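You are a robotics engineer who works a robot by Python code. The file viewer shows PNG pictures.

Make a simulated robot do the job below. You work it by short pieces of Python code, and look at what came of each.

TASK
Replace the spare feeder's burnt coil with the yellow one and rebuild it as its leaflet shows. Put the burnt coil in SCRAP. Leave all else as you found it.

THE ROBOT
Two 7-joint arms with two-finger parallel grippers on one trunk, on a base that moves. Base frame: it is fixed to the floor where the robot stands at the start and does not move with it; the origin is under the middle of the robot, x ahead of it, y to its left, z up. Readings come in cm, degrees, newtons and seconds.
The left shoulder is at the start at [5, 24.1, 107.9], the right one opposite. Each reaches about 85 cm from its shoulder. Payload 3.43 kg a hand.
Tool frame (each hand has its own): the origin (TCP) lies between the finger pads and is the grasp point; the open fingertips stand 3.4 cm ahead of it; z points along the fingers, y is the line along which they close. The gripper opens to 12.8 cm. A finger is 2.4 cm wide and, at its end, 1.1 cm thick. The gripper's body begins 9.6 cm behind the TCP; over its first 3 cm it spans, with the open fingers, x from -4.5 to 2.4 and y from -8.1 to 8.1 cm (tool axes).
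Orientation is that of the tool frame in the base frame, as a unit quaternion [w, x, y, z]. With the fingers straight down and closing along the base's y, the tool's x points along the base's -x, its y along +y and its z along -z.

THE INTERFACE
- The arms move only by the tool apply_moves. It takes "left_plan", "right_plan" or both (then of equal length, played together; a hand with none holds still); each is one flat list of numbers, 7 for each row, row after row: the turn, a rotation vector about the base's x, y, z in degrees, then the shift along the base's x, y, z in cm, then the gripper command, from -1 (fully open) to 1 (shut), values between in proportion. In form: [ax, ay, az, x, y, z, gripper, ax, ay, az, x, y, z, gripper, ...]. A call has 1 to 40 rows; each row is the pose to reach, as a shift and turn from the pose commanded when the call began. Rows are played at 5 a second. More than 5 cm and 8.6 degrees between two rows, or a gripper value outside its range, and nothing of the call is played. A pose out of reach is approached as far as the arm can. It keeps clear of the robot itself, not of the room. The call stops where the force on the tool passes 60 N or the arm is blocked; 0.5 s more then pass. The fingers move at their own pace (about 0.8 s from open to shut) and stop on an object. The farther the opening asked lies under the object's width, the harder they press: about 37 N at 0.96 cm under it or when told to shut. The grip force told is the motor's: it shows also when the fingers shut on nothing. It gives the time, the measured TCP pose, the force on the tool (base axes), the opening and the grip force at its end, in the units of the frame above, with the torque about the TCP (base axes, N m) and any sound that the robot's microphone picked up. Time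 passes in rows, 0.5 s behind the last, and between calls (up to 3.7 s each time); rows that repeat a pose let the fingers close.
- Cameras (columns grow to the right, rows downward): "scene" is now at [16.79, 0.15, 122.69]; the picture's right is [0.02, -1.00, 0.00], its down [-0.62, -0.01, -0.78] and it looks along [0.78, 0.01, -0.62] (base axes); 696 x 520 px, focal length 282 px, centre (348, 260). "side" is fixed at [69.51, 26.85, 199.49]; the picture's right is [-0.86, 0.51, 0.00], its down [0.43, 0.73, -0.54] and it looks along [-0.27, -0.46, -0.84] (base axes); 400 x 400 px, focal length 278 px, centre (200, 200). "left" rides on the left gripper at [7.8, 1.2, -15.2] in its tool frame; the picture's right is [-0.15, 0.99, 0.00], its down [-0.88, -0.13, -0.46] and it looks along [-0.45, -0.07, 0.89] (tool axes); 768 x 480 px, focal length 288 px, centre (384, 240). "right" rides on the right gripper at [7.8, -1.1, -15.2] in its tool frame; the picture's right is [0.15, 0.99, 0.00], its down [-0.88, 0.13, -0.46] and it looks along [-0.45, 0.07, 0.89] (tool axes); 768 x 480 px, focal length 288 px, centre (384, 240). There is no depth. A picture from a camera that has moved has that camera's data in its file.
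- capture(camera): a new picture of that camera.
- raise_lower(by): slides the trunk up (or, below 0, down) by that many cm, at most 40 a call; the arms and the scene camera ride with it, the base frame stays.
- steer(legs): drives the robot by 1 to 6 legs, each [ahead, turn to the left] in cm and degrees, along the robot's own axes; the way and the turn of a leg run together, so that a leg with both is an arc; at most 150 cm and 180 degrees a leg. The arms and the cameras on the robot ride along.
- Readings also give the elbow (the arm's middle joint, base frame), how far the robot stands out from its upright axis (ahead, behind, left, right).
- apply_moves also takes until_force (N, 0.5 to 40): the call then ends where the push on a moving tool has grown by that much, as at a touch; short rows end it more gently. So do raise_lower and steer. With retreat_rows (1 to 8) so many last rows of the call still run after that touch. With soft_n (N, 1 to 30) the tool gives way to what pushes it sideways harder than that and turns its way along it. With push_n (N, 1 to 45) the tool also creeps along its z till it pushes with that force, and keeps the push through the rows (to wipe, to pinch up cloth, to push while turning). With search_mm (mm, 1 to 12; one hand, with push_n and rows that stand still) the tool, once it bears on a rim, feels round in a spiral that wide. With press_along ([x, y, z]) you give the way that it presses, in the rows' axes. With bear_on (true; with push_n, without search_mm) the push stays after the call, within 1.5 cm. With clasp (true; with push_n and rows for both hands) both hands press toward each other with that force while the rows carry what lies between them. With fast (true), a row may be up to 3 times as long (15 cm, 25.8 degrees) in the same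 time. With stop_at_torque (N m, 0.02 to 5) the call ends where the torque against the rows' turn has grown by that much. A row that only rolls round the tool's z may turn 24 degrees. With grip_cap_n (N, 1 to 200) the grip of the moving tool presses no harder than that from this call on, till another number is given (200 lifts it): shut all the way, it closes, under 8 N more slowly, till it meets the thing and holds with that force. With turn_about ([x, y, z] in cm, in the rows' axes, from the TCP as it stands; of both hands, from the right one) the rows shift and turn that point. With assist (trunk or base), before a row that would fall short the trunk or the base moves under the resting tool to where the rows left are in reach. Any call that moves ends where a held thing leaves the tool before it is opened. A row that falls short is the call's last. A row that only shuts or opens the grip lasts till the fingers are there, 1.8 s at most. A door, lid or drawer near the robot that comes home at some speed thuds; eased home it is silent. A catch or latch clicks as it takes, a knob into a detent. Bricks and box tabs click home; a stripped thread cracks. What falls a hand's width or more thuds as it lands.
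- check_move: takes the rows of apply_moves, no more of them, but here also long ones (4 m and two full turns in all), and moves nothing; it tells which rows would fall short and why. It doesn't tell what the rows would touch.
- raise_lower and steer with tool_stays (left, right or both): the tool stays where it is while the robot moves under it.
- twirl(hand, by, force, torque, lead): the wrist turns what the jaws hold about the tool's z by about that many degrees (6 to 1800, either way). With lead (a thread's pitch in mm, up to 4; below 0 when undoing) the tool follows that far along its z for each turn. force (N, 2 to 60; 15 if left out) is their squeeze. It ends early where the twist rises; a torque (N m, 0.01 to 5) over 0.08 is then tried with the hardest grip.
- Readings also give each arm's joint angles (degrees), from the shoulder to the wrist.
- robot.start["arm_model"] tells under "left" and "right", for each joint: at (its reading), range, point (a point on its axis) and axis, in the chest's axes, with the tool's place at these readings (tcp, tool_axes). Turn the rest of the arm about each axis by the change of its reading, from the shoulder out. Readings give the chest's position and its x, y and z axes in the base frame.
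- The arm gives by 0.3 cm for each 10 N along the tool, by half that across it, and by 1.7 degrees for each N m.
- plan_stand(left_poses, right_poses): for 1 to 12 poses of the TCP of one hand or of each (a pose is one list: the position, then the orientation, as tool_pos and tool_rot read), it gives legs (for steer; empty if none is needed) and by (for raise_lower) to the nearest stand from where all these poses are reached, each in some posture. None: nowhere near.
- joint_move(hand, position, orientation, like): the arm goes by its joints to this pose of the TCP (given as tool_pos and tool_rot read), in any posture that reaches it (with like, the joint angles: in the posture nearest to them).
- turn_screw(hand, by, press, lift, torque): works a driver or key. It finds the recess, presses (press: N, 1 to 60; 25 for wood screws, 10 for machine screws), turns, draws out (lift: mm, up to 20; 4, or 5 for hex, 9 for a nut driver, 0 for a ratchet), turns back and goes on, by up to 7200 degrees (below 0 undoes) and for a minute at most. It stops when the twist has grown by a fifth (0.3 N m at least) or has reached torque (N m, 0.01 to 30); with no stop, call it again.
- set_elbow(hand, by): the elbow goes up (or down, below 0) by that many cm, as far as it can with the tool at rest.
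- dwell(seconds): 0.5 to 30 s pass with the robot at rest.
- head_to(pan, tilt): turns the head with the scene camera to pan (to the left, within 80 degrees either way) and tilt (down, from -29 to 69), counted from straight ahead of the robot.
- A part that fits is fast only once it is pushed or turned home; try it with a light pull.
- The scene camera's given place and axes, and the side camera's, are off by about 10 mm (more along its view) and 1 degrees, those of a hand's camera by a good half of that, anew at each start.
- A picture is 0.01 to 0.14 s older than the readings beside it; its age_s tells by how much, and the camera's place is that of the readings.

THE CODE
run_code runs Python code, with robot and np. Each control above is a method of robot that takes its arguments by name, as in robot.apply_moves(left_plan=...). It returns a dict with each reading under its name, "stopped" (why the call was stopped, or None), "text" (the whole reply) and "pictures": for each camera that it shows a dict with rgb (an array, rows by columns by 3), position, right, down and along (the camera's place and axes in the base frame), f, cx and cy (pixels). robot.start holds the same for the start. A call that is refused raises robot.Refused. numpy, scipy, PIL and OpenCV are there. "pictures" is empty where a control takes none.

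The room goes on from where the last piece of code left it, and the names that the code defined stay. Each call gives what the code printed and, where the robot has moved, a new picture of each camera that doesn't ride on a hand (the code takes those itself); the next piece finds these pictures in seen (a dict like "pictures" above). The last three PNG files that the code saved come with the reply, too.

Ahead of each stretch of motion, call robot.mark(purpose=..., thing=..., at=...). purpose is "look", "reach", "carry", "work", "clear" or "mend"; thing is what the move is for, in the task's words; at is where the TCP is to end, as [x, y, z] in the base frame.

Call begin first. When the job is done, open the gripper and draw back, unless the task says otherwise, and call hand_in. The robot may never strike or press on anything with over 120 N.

Request:
begin()

```text
The code runs in /workdir/runs/start0.
clock: 0.0
left_tool_pos: [42.01, 13.43, 102.34]
left_tool_rot: [0.0, -0.001, 1.0, 0.0]
left_force: [-0.6, 0.2, 0.6]
left_ft_torque: [-0.01, -0.03, 0.01]
left_opening: 12.77
left_grip_force: 0.0
left_joint angles: [104.2, 32.6, -74.5, 99.2, -73.5, 110.4, -108.7]
left_elbow: [31.25, 39.29, 115.05]
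right_tool_pos: [32.39, -18.46, 110.83]
right_tool_rot: [0.0, 0.0, 1.0, 0.0]
right_force: [0.1, -0.5, -0.7]
right_ft_torque: [0.0, -0.01, -0.01]
right_opening: 12.81
right_grip_force: 0.0
right_joint angles: [121.0, 43.7, -73.7, 109.4, -53.1, 115.2, -102.4]
right_elbow: [24.73, -43.91, 120.6]
trunk travel left (down, up): [-25.0, 15.1]
robot x, y, heading: [-0.14, 0.51, -0.1]
stands out: [46.5, 28.0, 45.8, 50.7]
chest position: [-0.08, -0.1, 107.88]
chest axes: [[1.0, 0.0, 0.0], [0.0, 1.0, 0.0], [0.0, 0.0, 1.0]]
head pan, tilt: [0.9, 38.3]
at 0 s; pictures: scene, side
```

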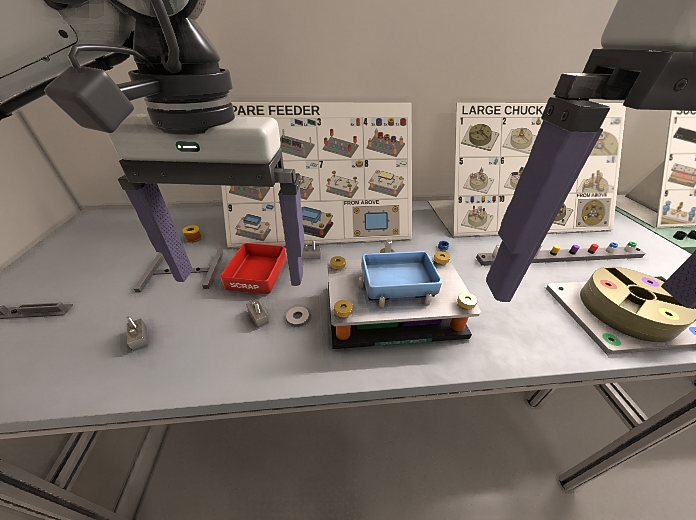

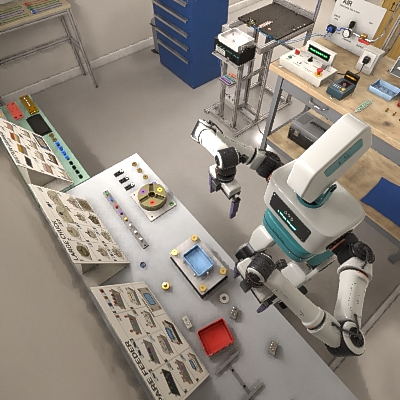

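```python
from PIL import Image
import cv2, json
print(robot.start.keys())
def save(p,name,scale=1,crop=None):
    im=Image.fromarray(np.asarray(p['rgb']).astype(np.uint8))
    if crop: im=im.crop(crop)
    if scale!=1: im=im.resize((int(im.width*scale),int(im.height*scale)),Image.LANCZOS)
    im.save(name)
P={}
for c in ['scene','side','left','right']:
    r=robot.capture(camera=c)
    P[c]=r['pictures'][c]
    print(c,{k:v for k,v in P[c].items() if k!='rgb'})
save(P['left'],'l.png',1.5);save(P['right'],'r.png',1.5);save(P['scene'],'s.png',5,(210,90,500,370))
print(robot.start['arm_model'])
```

```text
dict_keys(['stopped', 'text', 'clock', 'left_tool_pos', 'left_tool_rot', 'left_force', 'left_ft_torque', 'left_opening', 'left_grip_force', 'left_joint angles', 'left_elbow', 'right_tool_pos', 'right_tool_rot', 'right_force', 'right_ft_torque', 'right_opening', 'right_grip_force', 'right_joint angles', 'right_elbow', 'trunk travel left (down, up)', 'robot x, y, heading', 'stands out', 'chest position', 'chest axes', 'head pan, tilt', 'pictures', 'arm_model'])
scene {'position': array([ 16.79,   0.15, 122.69]), 'right': array([ 0.0152, -0.9999,  0.    ]), 'down': array([-0.62  , -0.0094, -0.7845]), 'along': array([ 0.7844,  0.0119, -0.6201]), 'f': 282.5, 'cx': 348.0, 'cy': 260.0, 'age_s': 0.022}
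side {'position': array([ 69.51,  26.85, 199.49]), 'right': array([-0.8611,  0.5084,  0.    ]), 'down': array([ 0.4282,  0.7253, -0.5391]), 'along': array([-0.2741, -0.4642, -0.8423]), 'f': 277.6, 'cx': 200.0, 'cy': 200.0, 'age_s': 0.079}
left {'position': array([ 34.26,  14.49, 117.76]), 'right': array([1.461e-01, 9.893e-01, 8.000e-04]), 'down': array([ 0.8804, -0.1303,  0.4559]), 'along': array([ 0.4511, -0.0659, -0.8901]), 'f': 287.6, 'cx': 384.0, 'cy': 240.0, 'age_s': 0.034}
right {'position': array([ 24.67, -19.66, 125.86]), 'right': array([-0.1473,  0.9891, -0.0016]), 'down': array([0.8802, 0.1318, 0.4559]), 'along': array([ 0.4511,  0.0658, -0.89  ]), 'f': 287.6, 'cx': 384.0, 'cy': 240.0, 'age_s': 0.03}
{'left': {'at': [104.19, 32.61, -74.5, 99.23, -73.53, 110.37, -108.68], 'range': [[-66.0, 170.0], [-23.0, 147.0], [-147.0, 147.0], [2.0, 144.0], [-164.0, 164.0], [-115.0, 115.0], [-172.0, 172.0]], 'point': [[5.0, 17.68, 0.0], [5.0, 24.12, 0.0], [12.59, 29.13, 1.92], [31.19, 39.2, 7.18], [35.84, 31.48, 11.05], [41.98, 13.37, 18.15], [41.99, 13.37, 12.65]], 'axis': [[0.0, -1.0, 0.0], [-0.2452, 0.0, 0.9695], [-0.8166, -0.539, -0.2065], [0.3759, -0.225, -0.8989], [-0.3014, 0.8876, -0.3482], [0.9469, 0.3215, 0.0001], [-0.0001, 0.0001, 1.0]], 'slides': [False, False, False, False, False, False, False], 'tcp': [41.99, 13.37, -5.45], 'tool_axes': [[-1.0, -0.0013, -0.0001], [-0.0013, 1.0, -0.0001], [0.0001, -0.0001, -1.0]]}, 'right': {'at': [120.95, 43.69, -73.73, 109.37, -53.08, 115.16, -102.43], 'range': [[-66.0, 170.0], [-23.0, 147.0], [-147.0, 147.0], [2.0, 144.0], [-164.0, 164.0], [-115.0, 115.0], [-172.0, 172.0]], 'point': [[5.0, -17.67, 0.0], [5.0, -24.11, 0.0], [10.77, -30.54, 3.46], [25.07, -44.14, 12.69], [28.39, -36.5, 17.86], [32.37, -18.47, 26.53], [32.37, -18.47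, 21.03]], 'axis': [[0.0, -1.0, 0.0], [0.5144, 0.0, -0.8576], [0.6201, -0.6908, 0.3719], [-0.6598, -0.2026, 0.7237], [0.1949, 0.8839, 0.4251], [-0.9766, 0.2153, 0.0], [0.0, -0.0001, -1.0]], 'slides': [False, False, False, False, False, False, False], 'tcp': [32.37, -18.47, 2.93], 'tool_axes': [[-1.0, 0.0001, 0.0], [0.0001, 1.0, -0.0001], [0.0, -0.0001, -1.0]]}}
at 0 s; pictures: l.png, r.png, s.png
```

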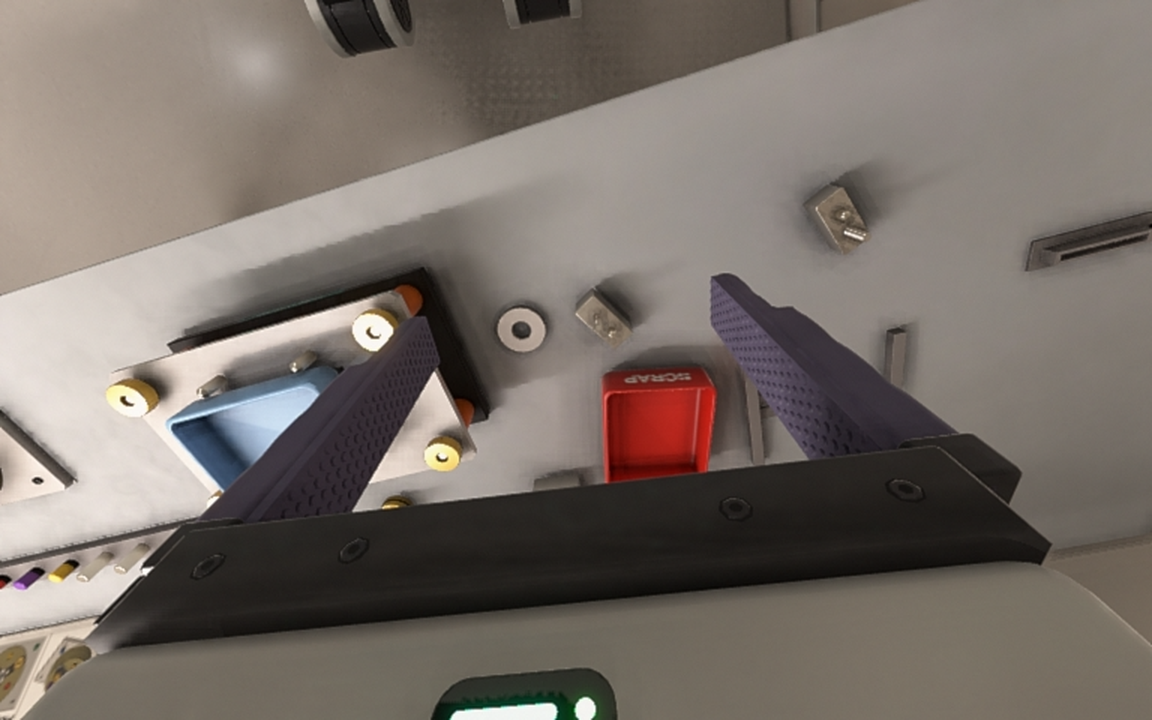

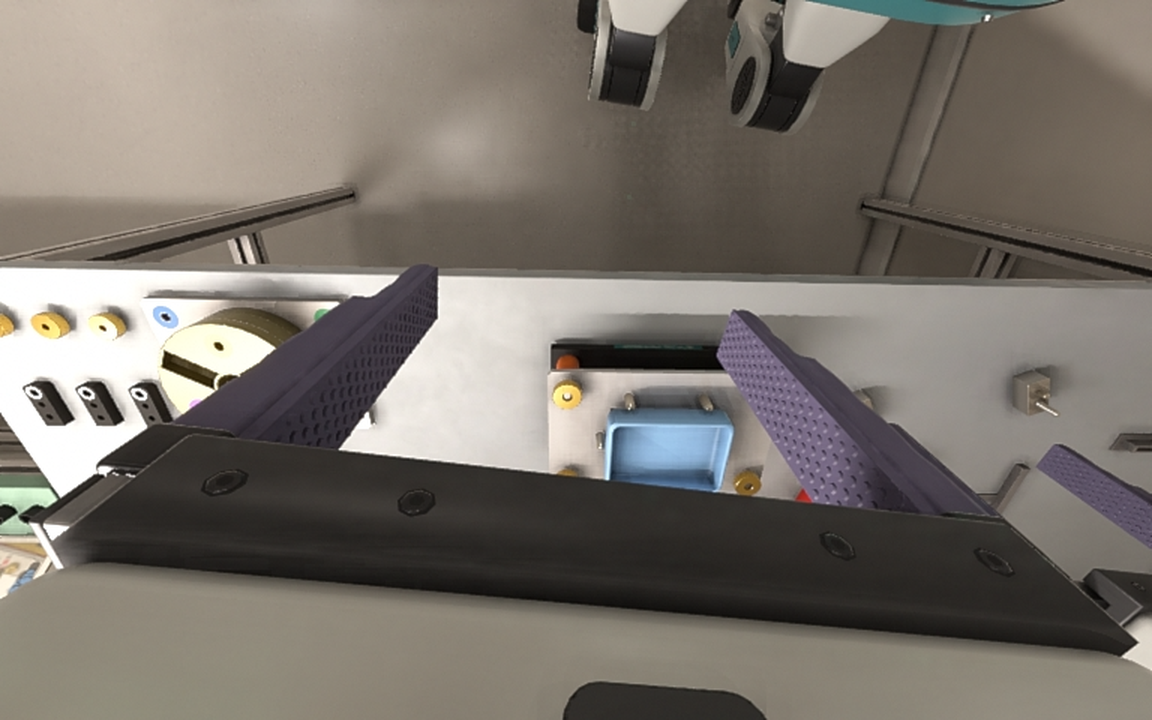

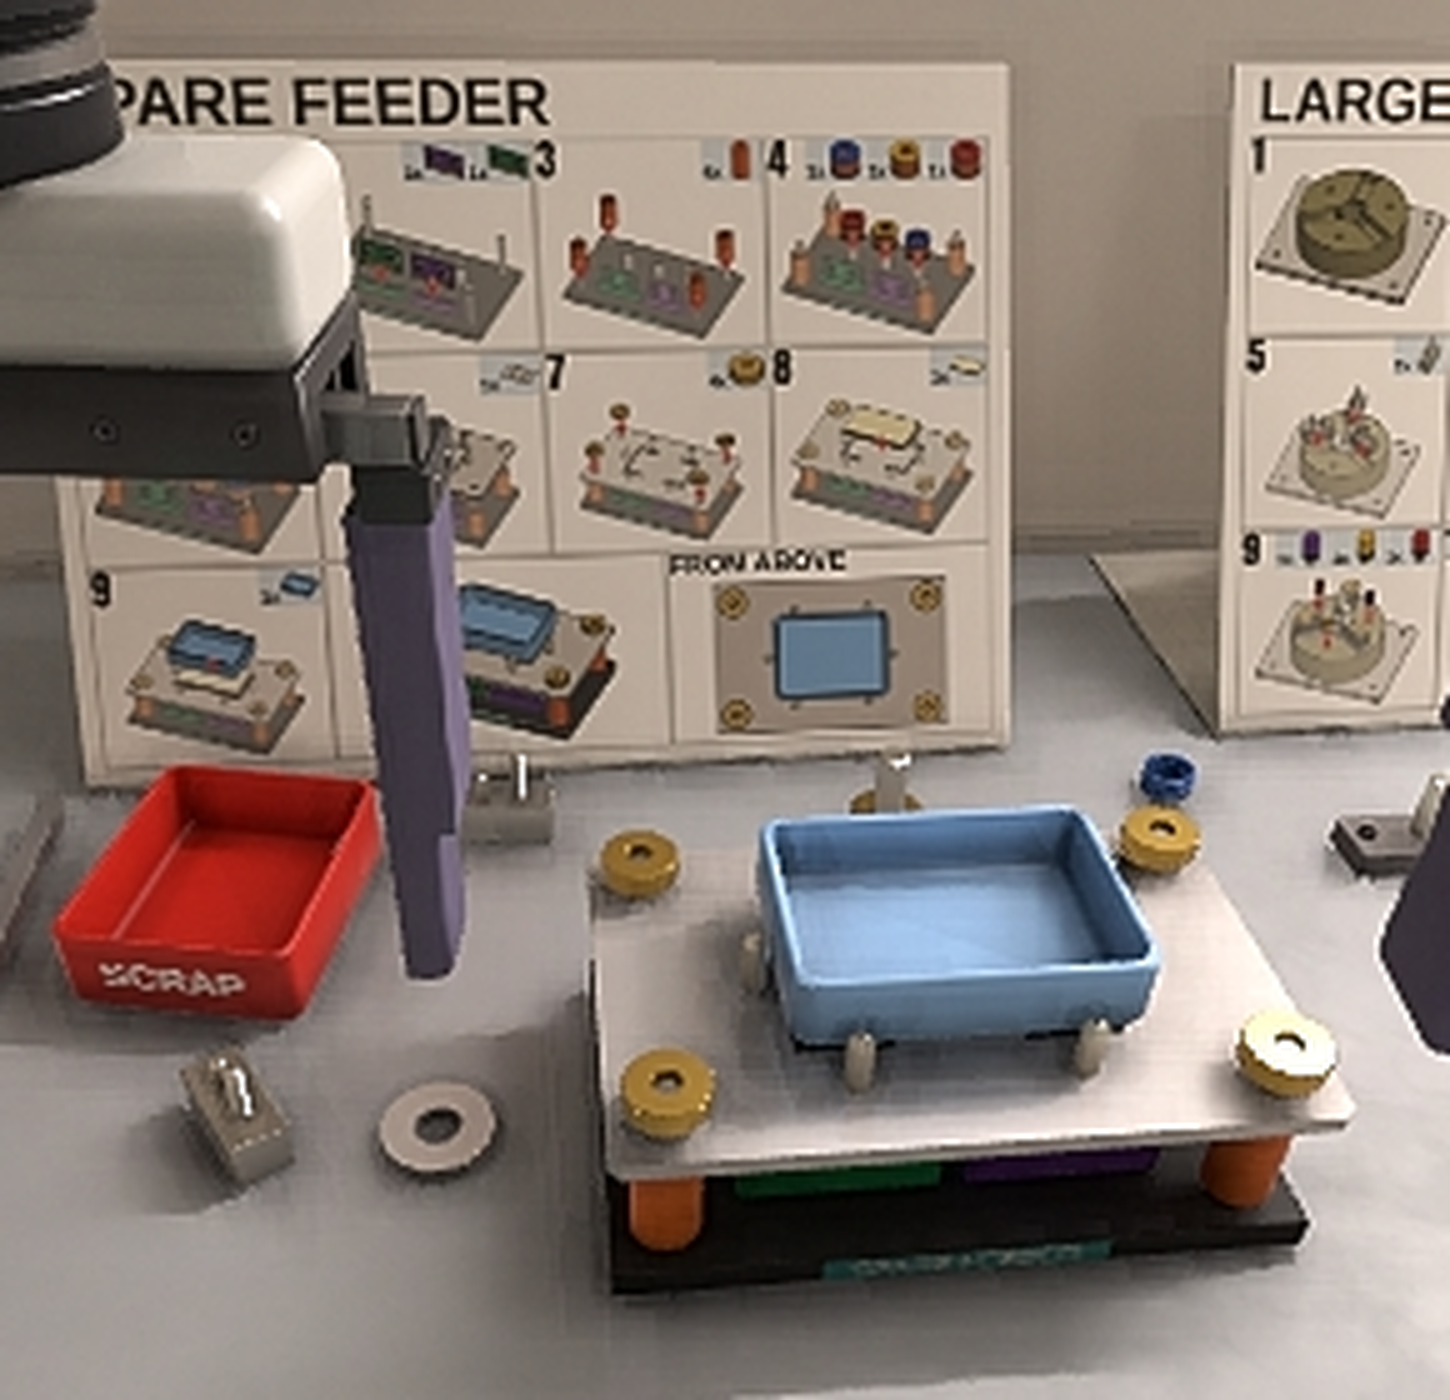

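```python
def cap(c,n=6):
    ims=[];
    for i in range(n):
        p=robot.capture(camera=c)['pictures'][c]; ims.append(p['rgb'].astype(np.float32))
    p=dict(p); p['rgb']=np.clip(np.mean(ims,0)+.5,0,255).astype(np.uint8); p['std']=float(np.std(ims,0).mean())
    return p
S=cap('scene',8); D=cap('side',8)
print(S['std'],D['std'])
save(D,'d.png',5,(60,140,320,400))
save(S,'s.png',4,(0,190,350,400))
save(S,'s2.png',4,(346,90,696,400))
print(robot.capture(camera='scene')['text'])
```

```text
0.7215749621391296 0.7372452020645142
taken
at 0 s; pictures: d.png, s.png, s2.png
```

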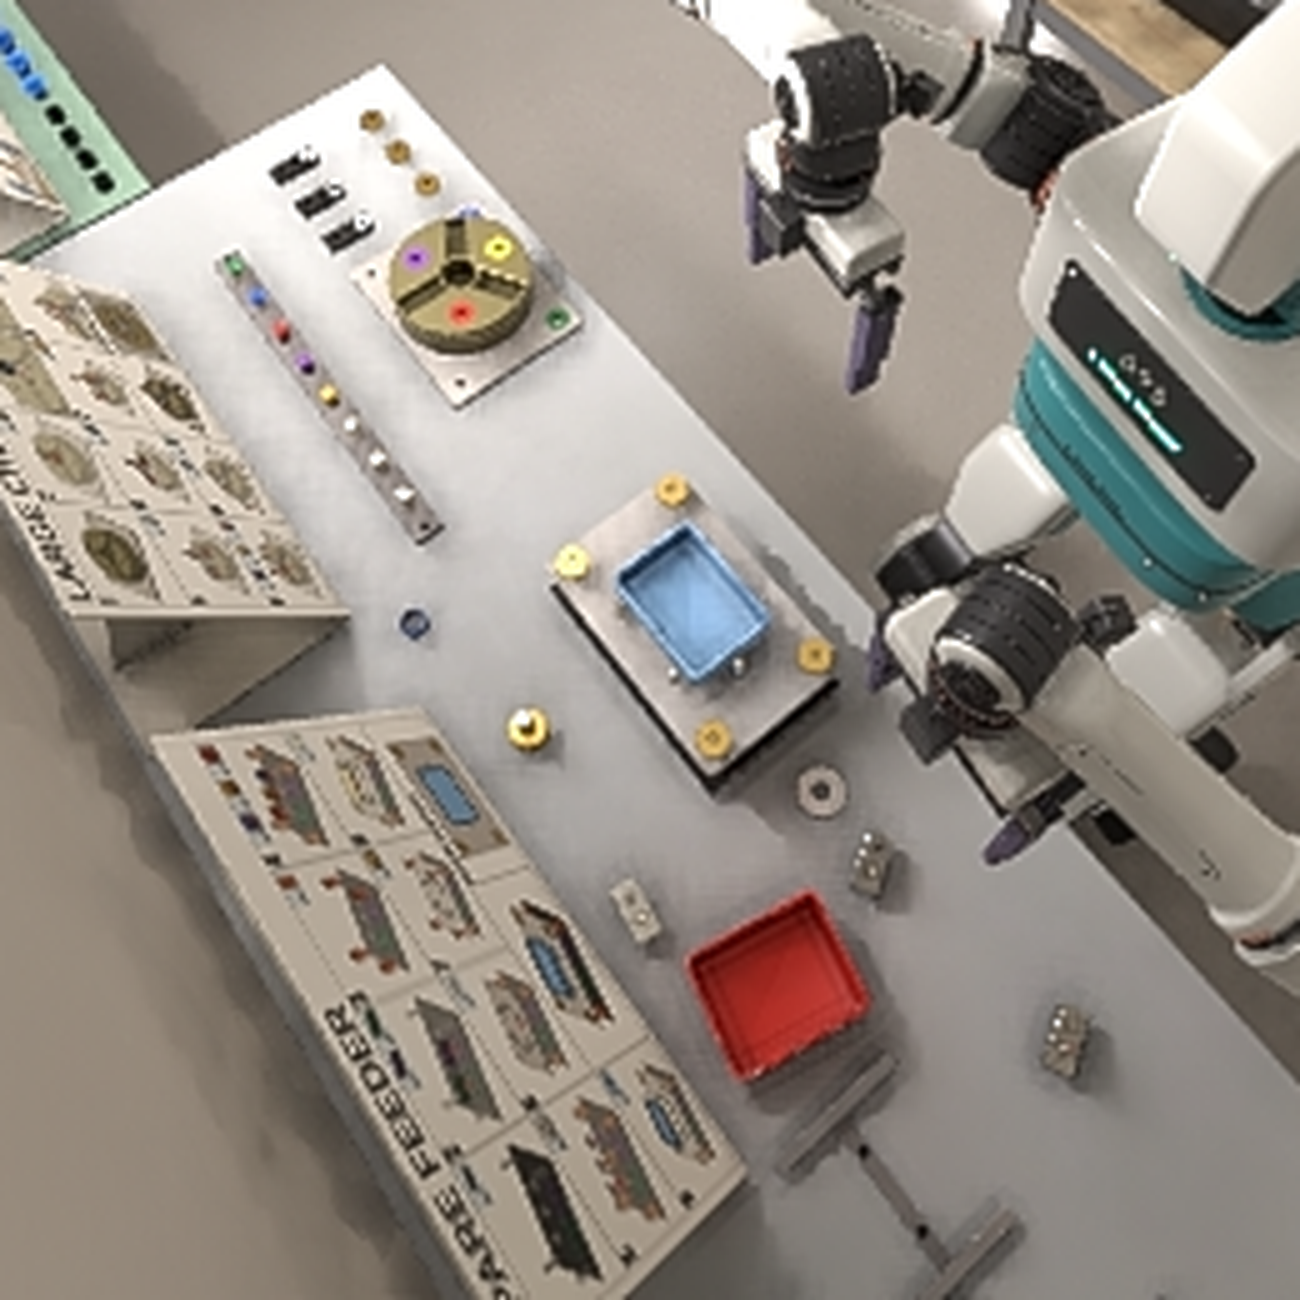

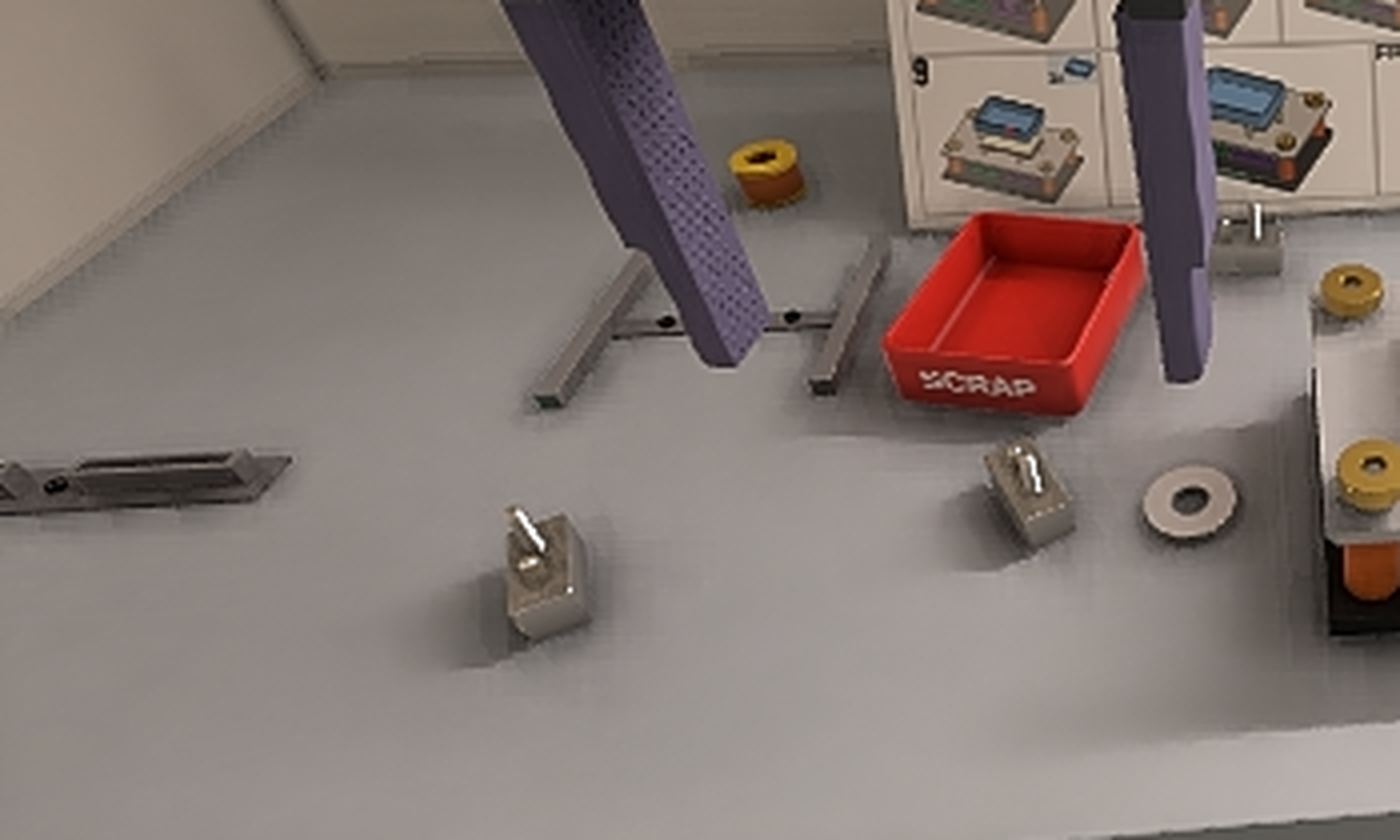

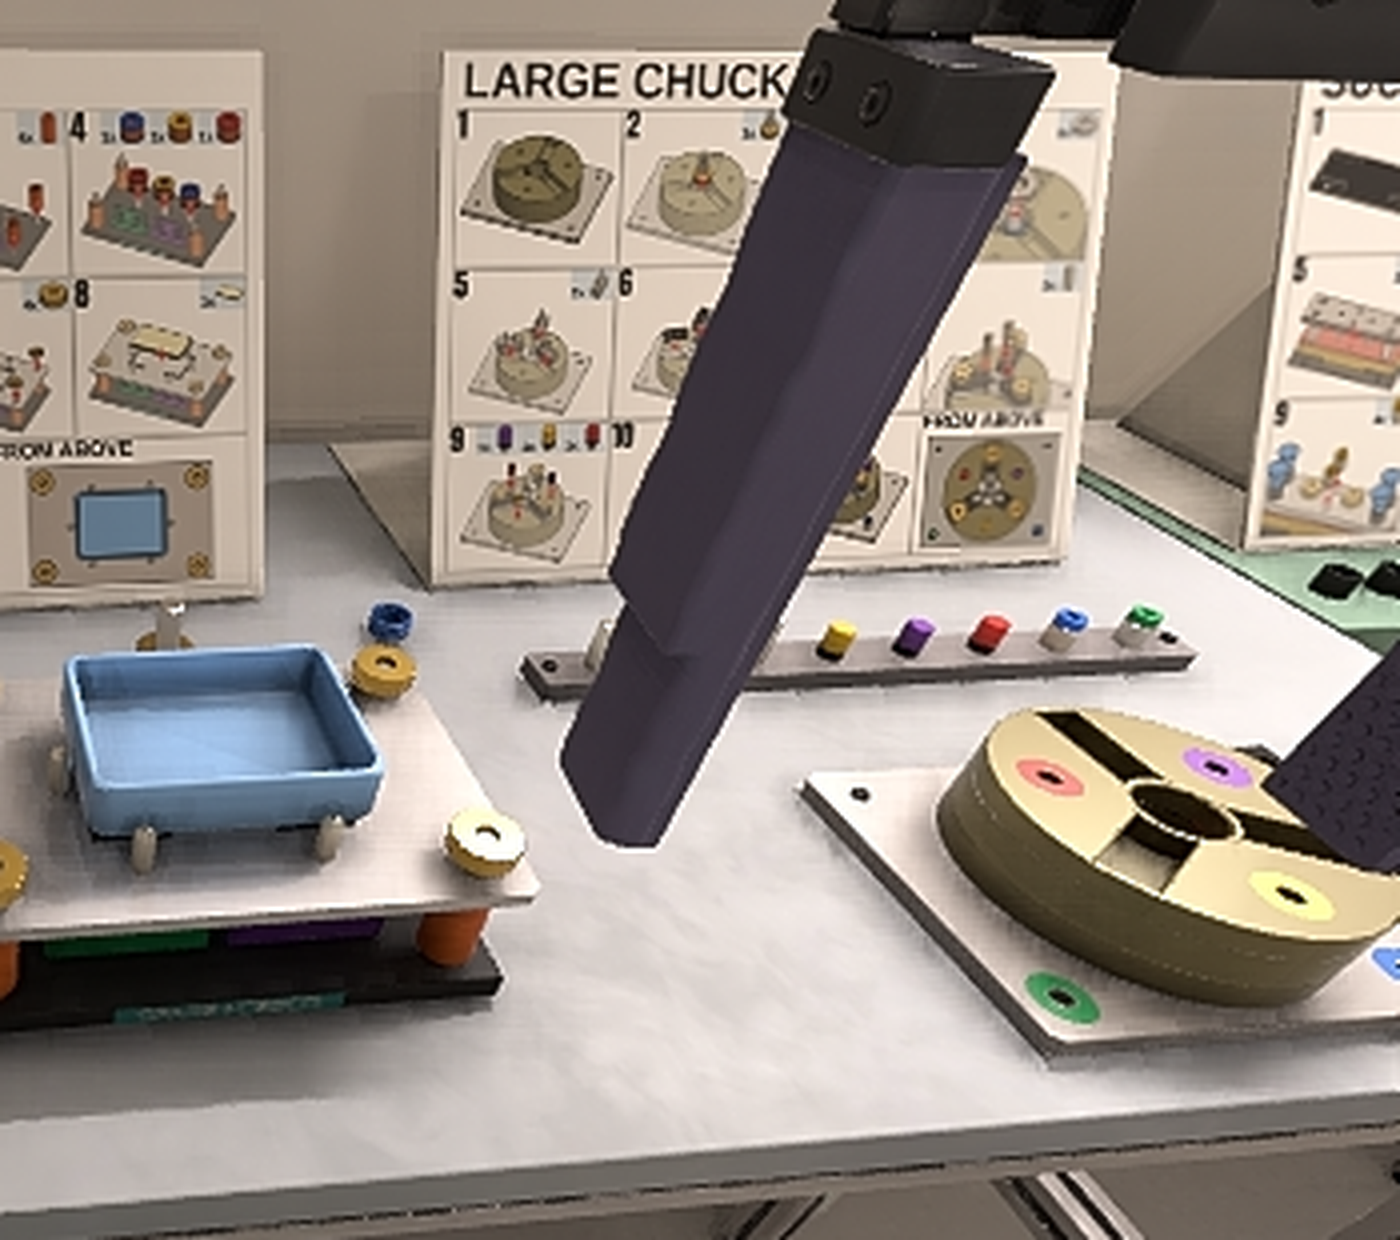

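```python
from scipy.spatial.transform import Rotation as Rot
np.set_printoptions(precision=2,suppress=True,linewidth=150)
def ray(p,uv):
    d=np.array(p['along'])+np.array(p['right'])*(uv[0]-p['cx'])/p['f']+np.array(p['down'])*(uv[1]-p['cy'])/p['f']
    return np.array(p['position'],float),d/np.linalg.norm(d)
def proj(p,X):
    d=np.array(X,float)-p['position']; z=d@p['along']
    return np.stack([p['cx']+p['f']*(d@p['right'])/z,p['cy']+p['f']*(d@p['down'])/z],-1)
def onz(p,uv,z):
    o,d=ray(p,uv); return o+d*(z-o[2])/d[2]
def tri(obs):
    A=np.zeros((3,3));b=np.zeros(3)
    for p,uv in obs:
        o,d=ray(p,uv);M=np.eye(3)-np.outer(d,d);A+=M;b+=M@o
    X=np.linalg.solve(A,b)
    return X,[np.round(proj(p,X)-uv,1) for p,uv in obs]
L0,R0=P['left'],P['right']
print('FL',tri([(S,(343.4,306)),(D,(223,271)),(L0,(249.3,221.3))]))
print('FR',tri([(S,(468,299)),(D,(194.4,237.6)),(L0,(84.7,266.7)),(R0,(378,264))]))
print('BL',tri([(S,(338,260.4)),(D,(202.6,287.6)),(L0,(294.7,304)),(R0,(498.7,322))]))
print('BR',tri([(S,(442.4,255.4)),(D,(174.2,252.2))]))
print('washer',tri([(S,(297.4,315)),(D,(224.2,298.2)),(L0,(347.3,219.7))]))
```

```text
FL (array([43.48,  0.99, 93.22]), [array([1.5, 1.3]), array([ 0.7, -1. ]), array([6.1, 4.6])])
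FR (array([ 45.74, -17.35,  92.6 ]), [array([3.1, 1. ]), array([ 0.8, -1.1]), array([10.1,  0.3]), array([0.4, 3. ])])
BL (array([53.57,  2.24, 92.73]), [array([0.9, 3.7]), array([ 0.6, -1.3]), array([5., 1.]), array([-0.5,  4.5])])
BR (array([ 56.61, -15.8 ,  92.41]), [array([-0.5,  0.1]), array([-0.1, -0.2])])
washer (array([47.48,  8.72, 86.35]), [array([1.6, 1.9]), array([ 0.5, -1. ]), array([4.8, 4.1])])
at 0 s; pictures: none, as the robot has not moved
```

```python
TR=tri([(S,(411.5,102.5)),(D,(91,287.6))]);BR=tri([(S,(411.5,239)),(D,(143.6,282))]);BL=tri([(S,(227.5,247)),(D,(209.6,374))])
print(TR,BR,BL,sep='\n')
for n,uv in dict(ycoil=(193,238),scrapFL=(225.5,290),scrapFR=(270,293),H1=(137,291),H2=(206,288),H3=(220,252),H4=(161,254),jaw1=(137,343),jaw2=(259,320),jaw3=(311,257),rack=(73,305),edge1=(0,427),edge2=(696,367),backL=(80,208),backR=(428,201),chuckFL=(608,353),chuckBL=(547,288),stripL=(480,262),blue=(443,248),brass=(388,252)).items():
    print(n,onz(S,uv,86))
# rectified leaflet from the side camera
def rect(p,O,U,V,w,h):
    u,v=np.meshgrid(np.linspace(0,1,w),np.linspace(0,1,h))
    X=O+u[...,None]*U+v[...,None]*V
    uv=proj(p,X).astype(np.float32)
    return cv2.remap(p['rgb'],uv[...,0],uv[...,1],cv2.INTER_CUBIC)
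U=BR[0]-BL[0];V=BR[0]-TR[0];O=TR[0]-U
Image.fromarray(rect(D,O,U,V,1200,900)).save('d.png')
Image.fromarray(rect(S,O,U,V,1200,900)).save('s.png')
```

```text
(array([ 86.87, -11.96, 111.12]), [array([-3.5,  1.4]), array([-0.8, -2.4])])
(array([ 72.63, -13.81,  84.99]), [array([-1.1,  0.3]), array([-0.3, -0.6])])
(array([66.25, 27.37, 86.79]), [array([-1.3,  0.3]), array([-0.7, -0.5])])
ycoil [70.9  36.99 86.  ]
scrapFL [53.93 23.33 86.  ]
scrapFR [53.28 14.94 86.  ]
H1 [53.42 39.52 86.  ]
H2 [54.4  27.15 86.  ]
H3 [65.58 28.7  86.  ]
H4 [64.67 41.13 86.  ]
jaw1 [42.28 32.76 86.  ]
jaw2 [47.01 15.3  86.  ]
jaw3 [64.11  8.72 86.  ]
rack [49.83 48.59 86.  ]
edge1 [30.3  42.06 86.  ]
edge2 [ 39.52 -48.79  86.  ]
backL [84.98 74.36 86.  ]
backR [ 90.63 -21.51  86.  ]
chuckFL [ 41.61 -37.92  86.  ]
chuckBL [ 55.36 -36.31  86.  ]
stripL [ 62.95 -26.55  86.  ]
blue [ 67.8  -20.11  86.  ]
brass [66.14 -7.79 86.  ]
at 0 s; pictures: d.png, s.png
```

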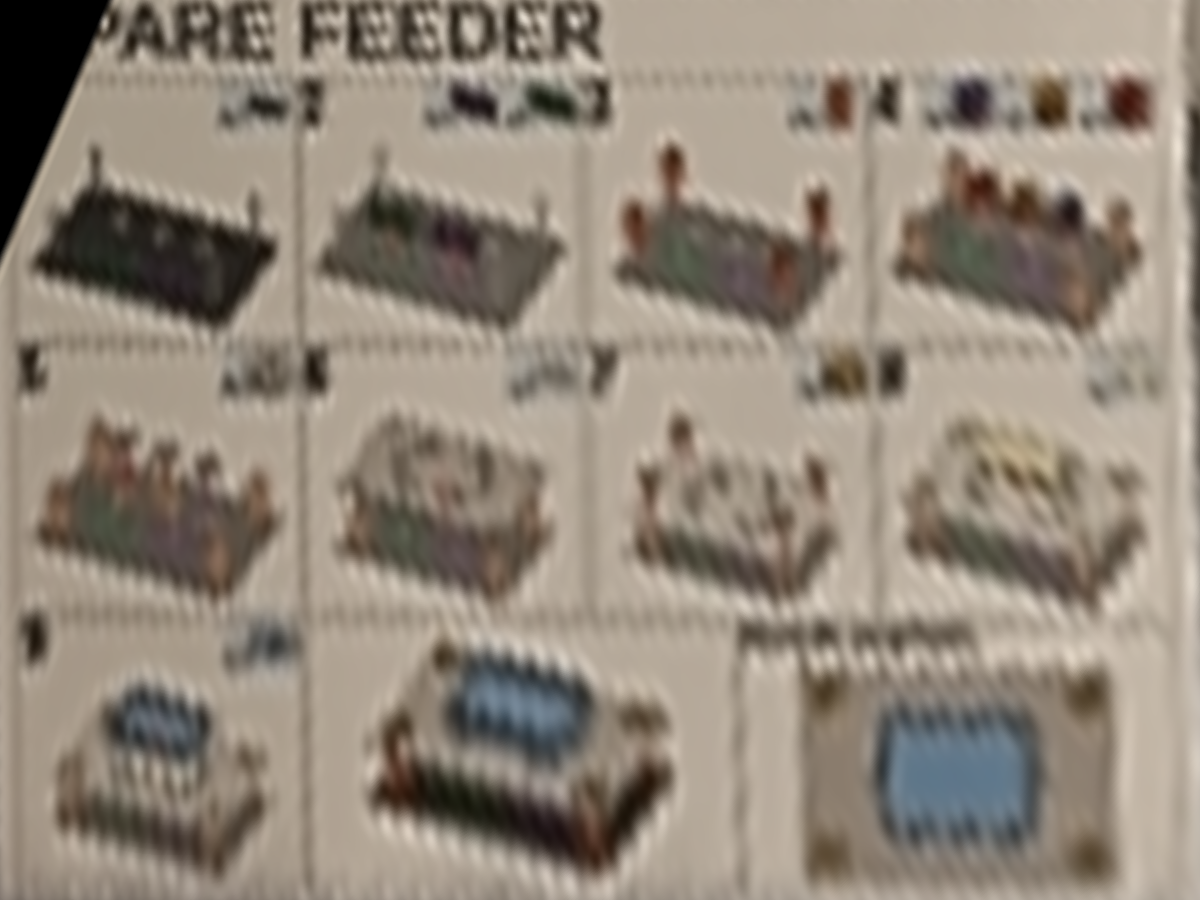

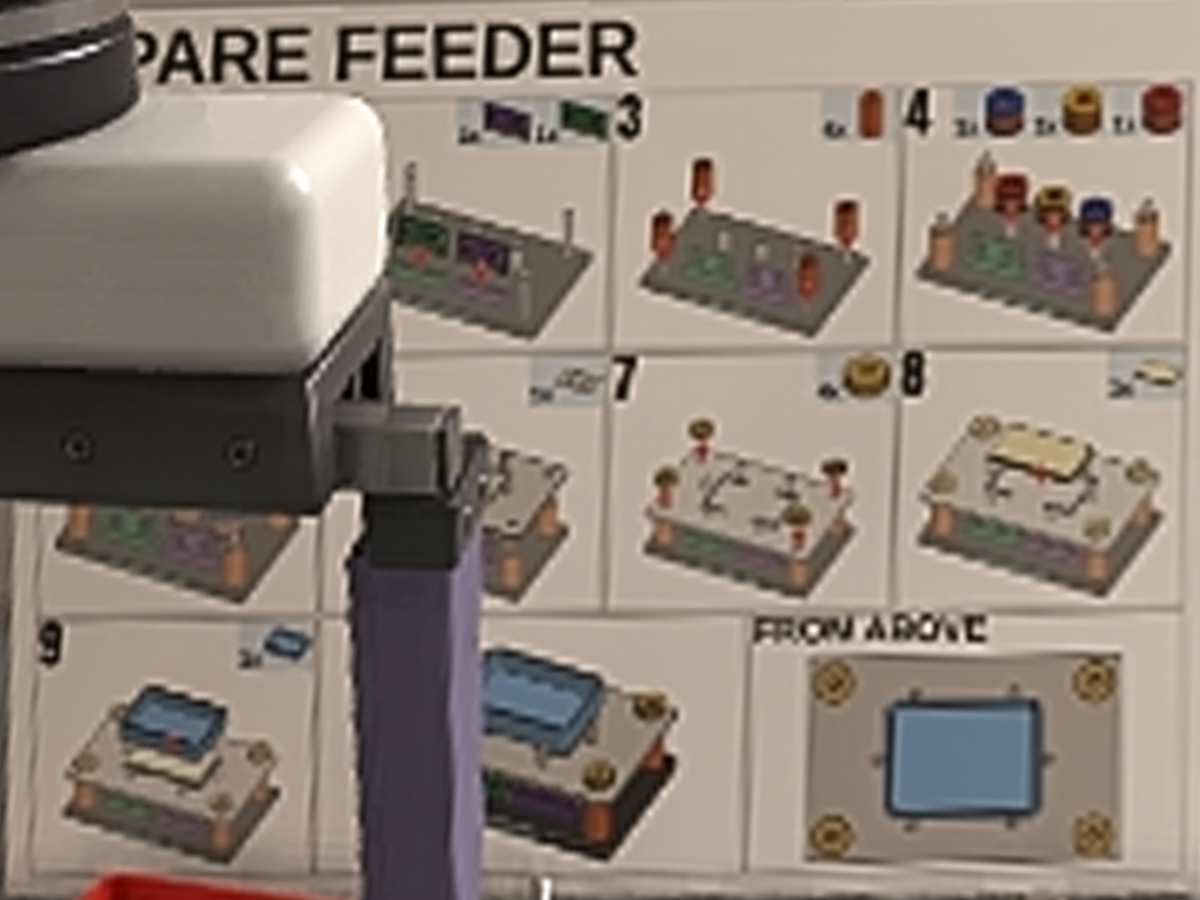

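```python
from scipy.spatial.transform import Slerp
from scipy.interpolate import PchipInterpolator
ST=dict(robot.start)
GR={'left':-1.0,'right':-1.0}
def q2R(q): return Rot.from_quat([q[1],q[2],q[3],q[0]])
def R2q(R): x,y,z,w=R.as_quat(); return [w,x,y,z]
DOWN=q2R([0,0,1,0])
def ori(yaw=0,pitch=0,roll=0):
    # yaw about base z; pitch>0 swings the fingers forward; roll about base x
    return Rot.from_euler('z',yaw,degrees=True)*Rot.from_euler('x',roll,degrees=True)*Rot.from_euler('y',-pitch,degrees=True)*DOWN
def pose(h): return np.array(ST[h+'_tool_pos'],float),q2R(ST[h+'_tool_rot'])
def gv(w): return float(np.clip(1-2*w/12.8,-1,1))
def upd(r,show=True):
    for k,v in r.items():
        if k!='pictures': ST[k]=v
    if show: print(r['text'])
    return r
def brief(h):
    p,R=pose(h); e=(R*DOWN.inv()).as_euler('ZXY',degrees=True)
    print(h,'pos',p,'yaw,roll,pitch',np.array([e[0],e[1],-e[2]]),'F',ST[h+'_force'],'T',ST[h+'_ft_torque'],'open',ST[h+'_opening'],'grip',ST[h+'_grip_force'],'j',ST[h+'_joint angles'],'stop',ST.get('stopped'))
def path(h,wps,v=3.6,w=7.0,n=None,start=None):
    # wps: list of (pos,R,grip) ; smooth path through them, eased at both ends
    p0,R0=start if start is not None else pose(h)
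    Ps=[p0];Rs=[R0];Gs=[GR[h]]
    for (p,R,g) in wps:
        Ps.append(np.array(p,float) if p is not None else Ps[-1]);Rs.append(R if R is not None else Rs[-1]);Gs.append(g if g is not None else Gs[-1])
    c=[0]
    for i in range(1,len(Ps)):
        c.append(c[-1]+max(np.linalg.norm(Ps[i]-Ps[i-1])/v,np.degrees((Rs[i]*Rs[i-1].inv()).magnitude())/w,0.3))
    c=np.array(c);T=c[-1]
    fp=PchipInterpolator(c,np.array(Ps));fr=Slerp(c,Rot.concatenate(Rs))
    N=n or int(np.ceil(T+2))
    while True:
        t=(np.arange(N)+.5)/N; a=min(0.5,2.0/N)
        sp=np.minimum(1,np.minimum(t,1-t)/a); s=np.clip(np.cumsum(sp)/sp.sum()*T,0,T)
        PP=fp(s);RR=fr(s);GG=np.interp(s,c,Gs)
        dp=np.linalg.norm(np.diff(np.vstack([p0,PP]),axis=0),axis=1).max()
        if dp<4.9 or n: break
        N+=1
    rows=[list((RR[i]*R0.inv()).as_rotvec(degrees=True))+list(PP[i]-p0)+[float(GG[i])] for i in range(N)]
    return rows
def flat(rows): return [float(x) for r in rows for x in r]
def play(rows,show=False,**kw):
    # rows: dict hand->rows
    N=max(len(r) for r in rows.values())
    a={h+'_plan':flat(r+[r[-1]]*(N-len(r))) for h,r in rows.items()}
    r=upd(robot.apply_moves(**a,**kw),show)
    for h in rows:
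        GR[h]=rows[h][-1][6]
        if not show: brief(h)
    if not show:
        for k in r:
            if 'sound' in k or 'short' in k: print(k,r[k])
    return r
def go(h,wps,v=3.6,w=7.0,hold=0,show=False,**kw):
    rows=path(h,wps,v,w); rows+= [rows[-1]]*hold
    return play({h:rows},show,**kw)
def chk(h,wps,**kw):
    print(robot.check_move(**{h+'_plan':flat(path(h,wps,**kw))})['text'])
Rl=ori(8,50)
cam=np.array([52,8,112.]); pl=cam-Rl.apply([7.8,1.2,-15.2]); print(pl,pl+Rl.apply([0,0,3.4]))
chk('left',[(pl,Rl,None)])
print(robot.plan_stand(left_poses=[[71,37,88]+R2q(ori(0))])['text'])
```

```text
[ 68.66   9.13 108.2 ] [ 71.24   9.49 106.02]
every row is in reach
legs: [[15.0, 0.0], [0.0, -15.0]]
by: 0.0
at 0 s; pictures: scene, side
```

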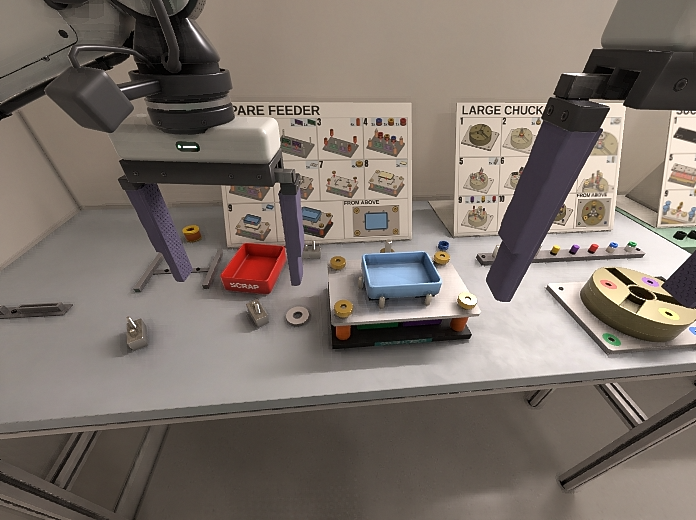

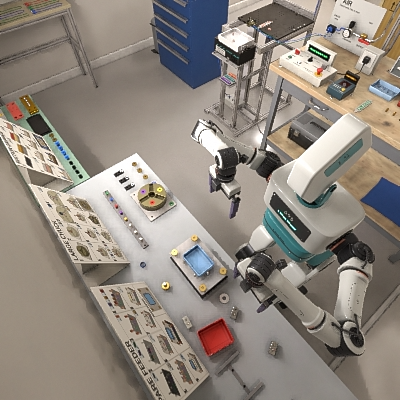

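```python
robot.mark(purpose='look',thing="spare feeder's leaflet",at=list(pl))
go('left',[(pl,Rl,None)],show=True)
LF=cap('left',8)
Image.fromarray(LF['rgb'][::-1,::-1]).resize((1536,960),Image.LANCZOS).save('l.png')
```

```text
clock: 2.5
left_tool_pos: [68.54, 9.08, 108.29]
left_tool_rot: [0.422, -0.062, 0.904, 0.03]
left_force: [0.4, 0.7, -1.0]
left_ft_torque: [-0.01, -0.02, -0.01]
left_opening: 12.77
left_grip_force: 0.0
left_joint angles: [110.9, 16.1, -92.9, 73.5, -117.4, 77.7, -112.3]
left_elbow: [33.5, 30.94, 118.48]
right_tool_pos: [32.38, -18.46, 110.83]
right_tool_rot: [0.0, 0.0, 1.0, 0.0]
right_force: [-0.3, -1.0, 0.3]
right_ft_torque: [-0.04, -0.02, 0.01]
right_opening: 12.81
right_grip_force: 0.0
right_joint angles: [121.1, 43.6, -73.7, 109.2, -53.0, 115.3, -102.4]
right_elbow: [25.02, -44.09, 120.53]
left joints allow a turn about the tool's z of: [60.0, -310.0]
trunk travel left (down, up): [-25.0, 15.1]
robot x, y, heading: [-0.14, 0.51, -0.1]
stands out: [72.8, 28.0, 37.1, 50.7]
chest position: [-0.02, 0.02, 107.68]
chest axes: [[1.0, 0.0, 0.0], [0.0, 1.0, 0.0001], [0.0, -0.0001, 1.0]]
head pan, tilt: [0.9, 38.3]
at 2 s; pictures: scene, side, l.png
```

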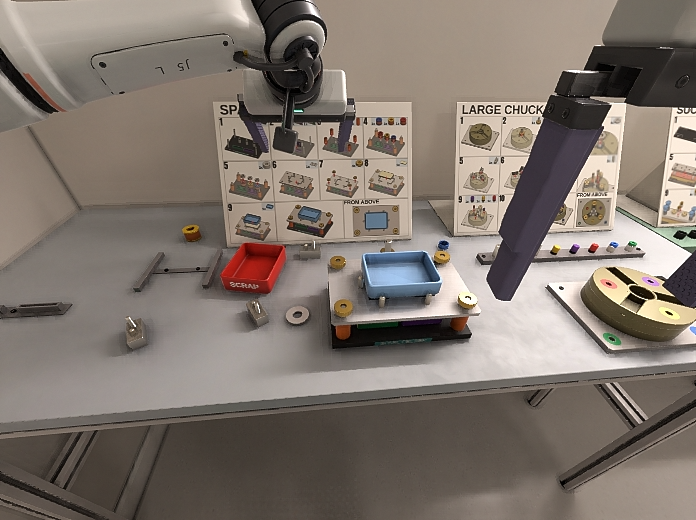

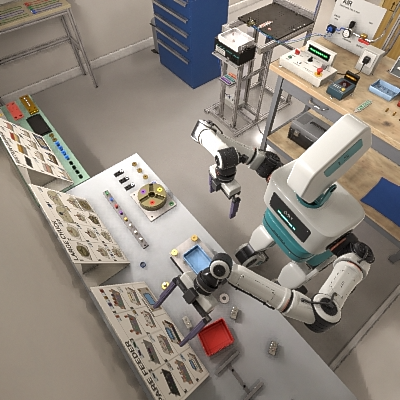

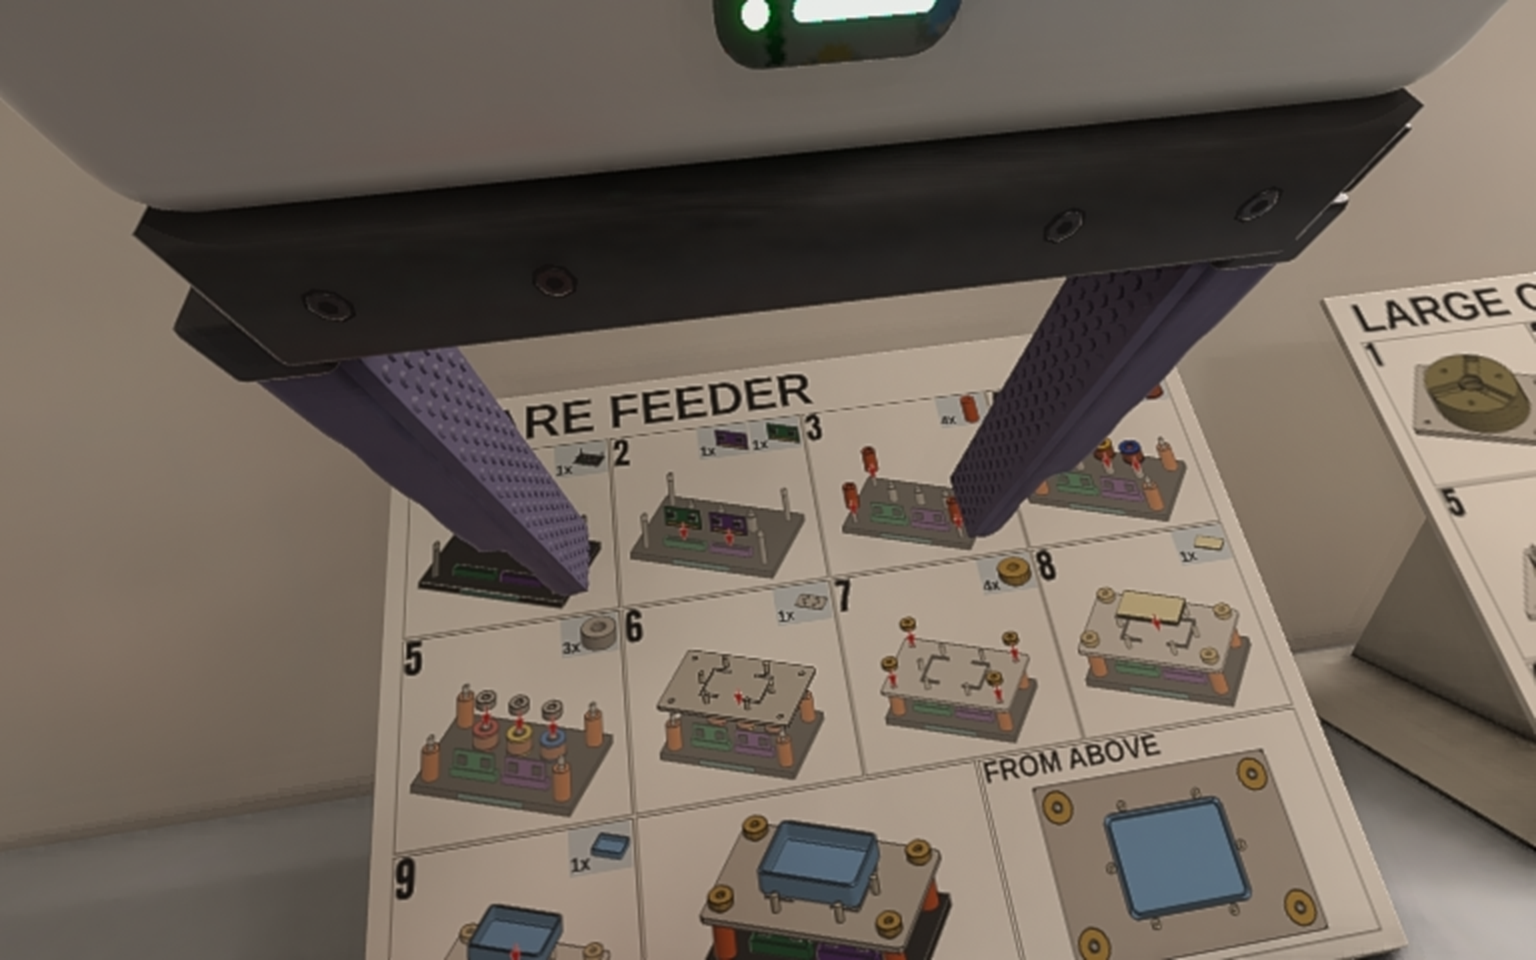

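```python
def enh(a,crop,scale,name,gain=1.35,flip=False):
    im=Image.fromarray(np.clip(a.astype(float)*gain,0,255).astype(np.uint8)[::-1,::-1] if flip else np.clip(a.astype(float)*gain,0,255).astype(np.uint8)).crop(crop)
    im.resize((int(im.width*scale),int(im.height*scale)),Image.LANCZOS).save(name)
enh(LF['rgb'],(190,280,440,420),6,'a.png',flip=True)
enh(LF['rgb'],(410,250,660,390),6,'b.png',flip=True)
enh(LF['rgb'],(190,180,610,320),3.7,'c.png',flip=True)
```

```text
at 2 s; pictures: a.png, b.png, c.png
```

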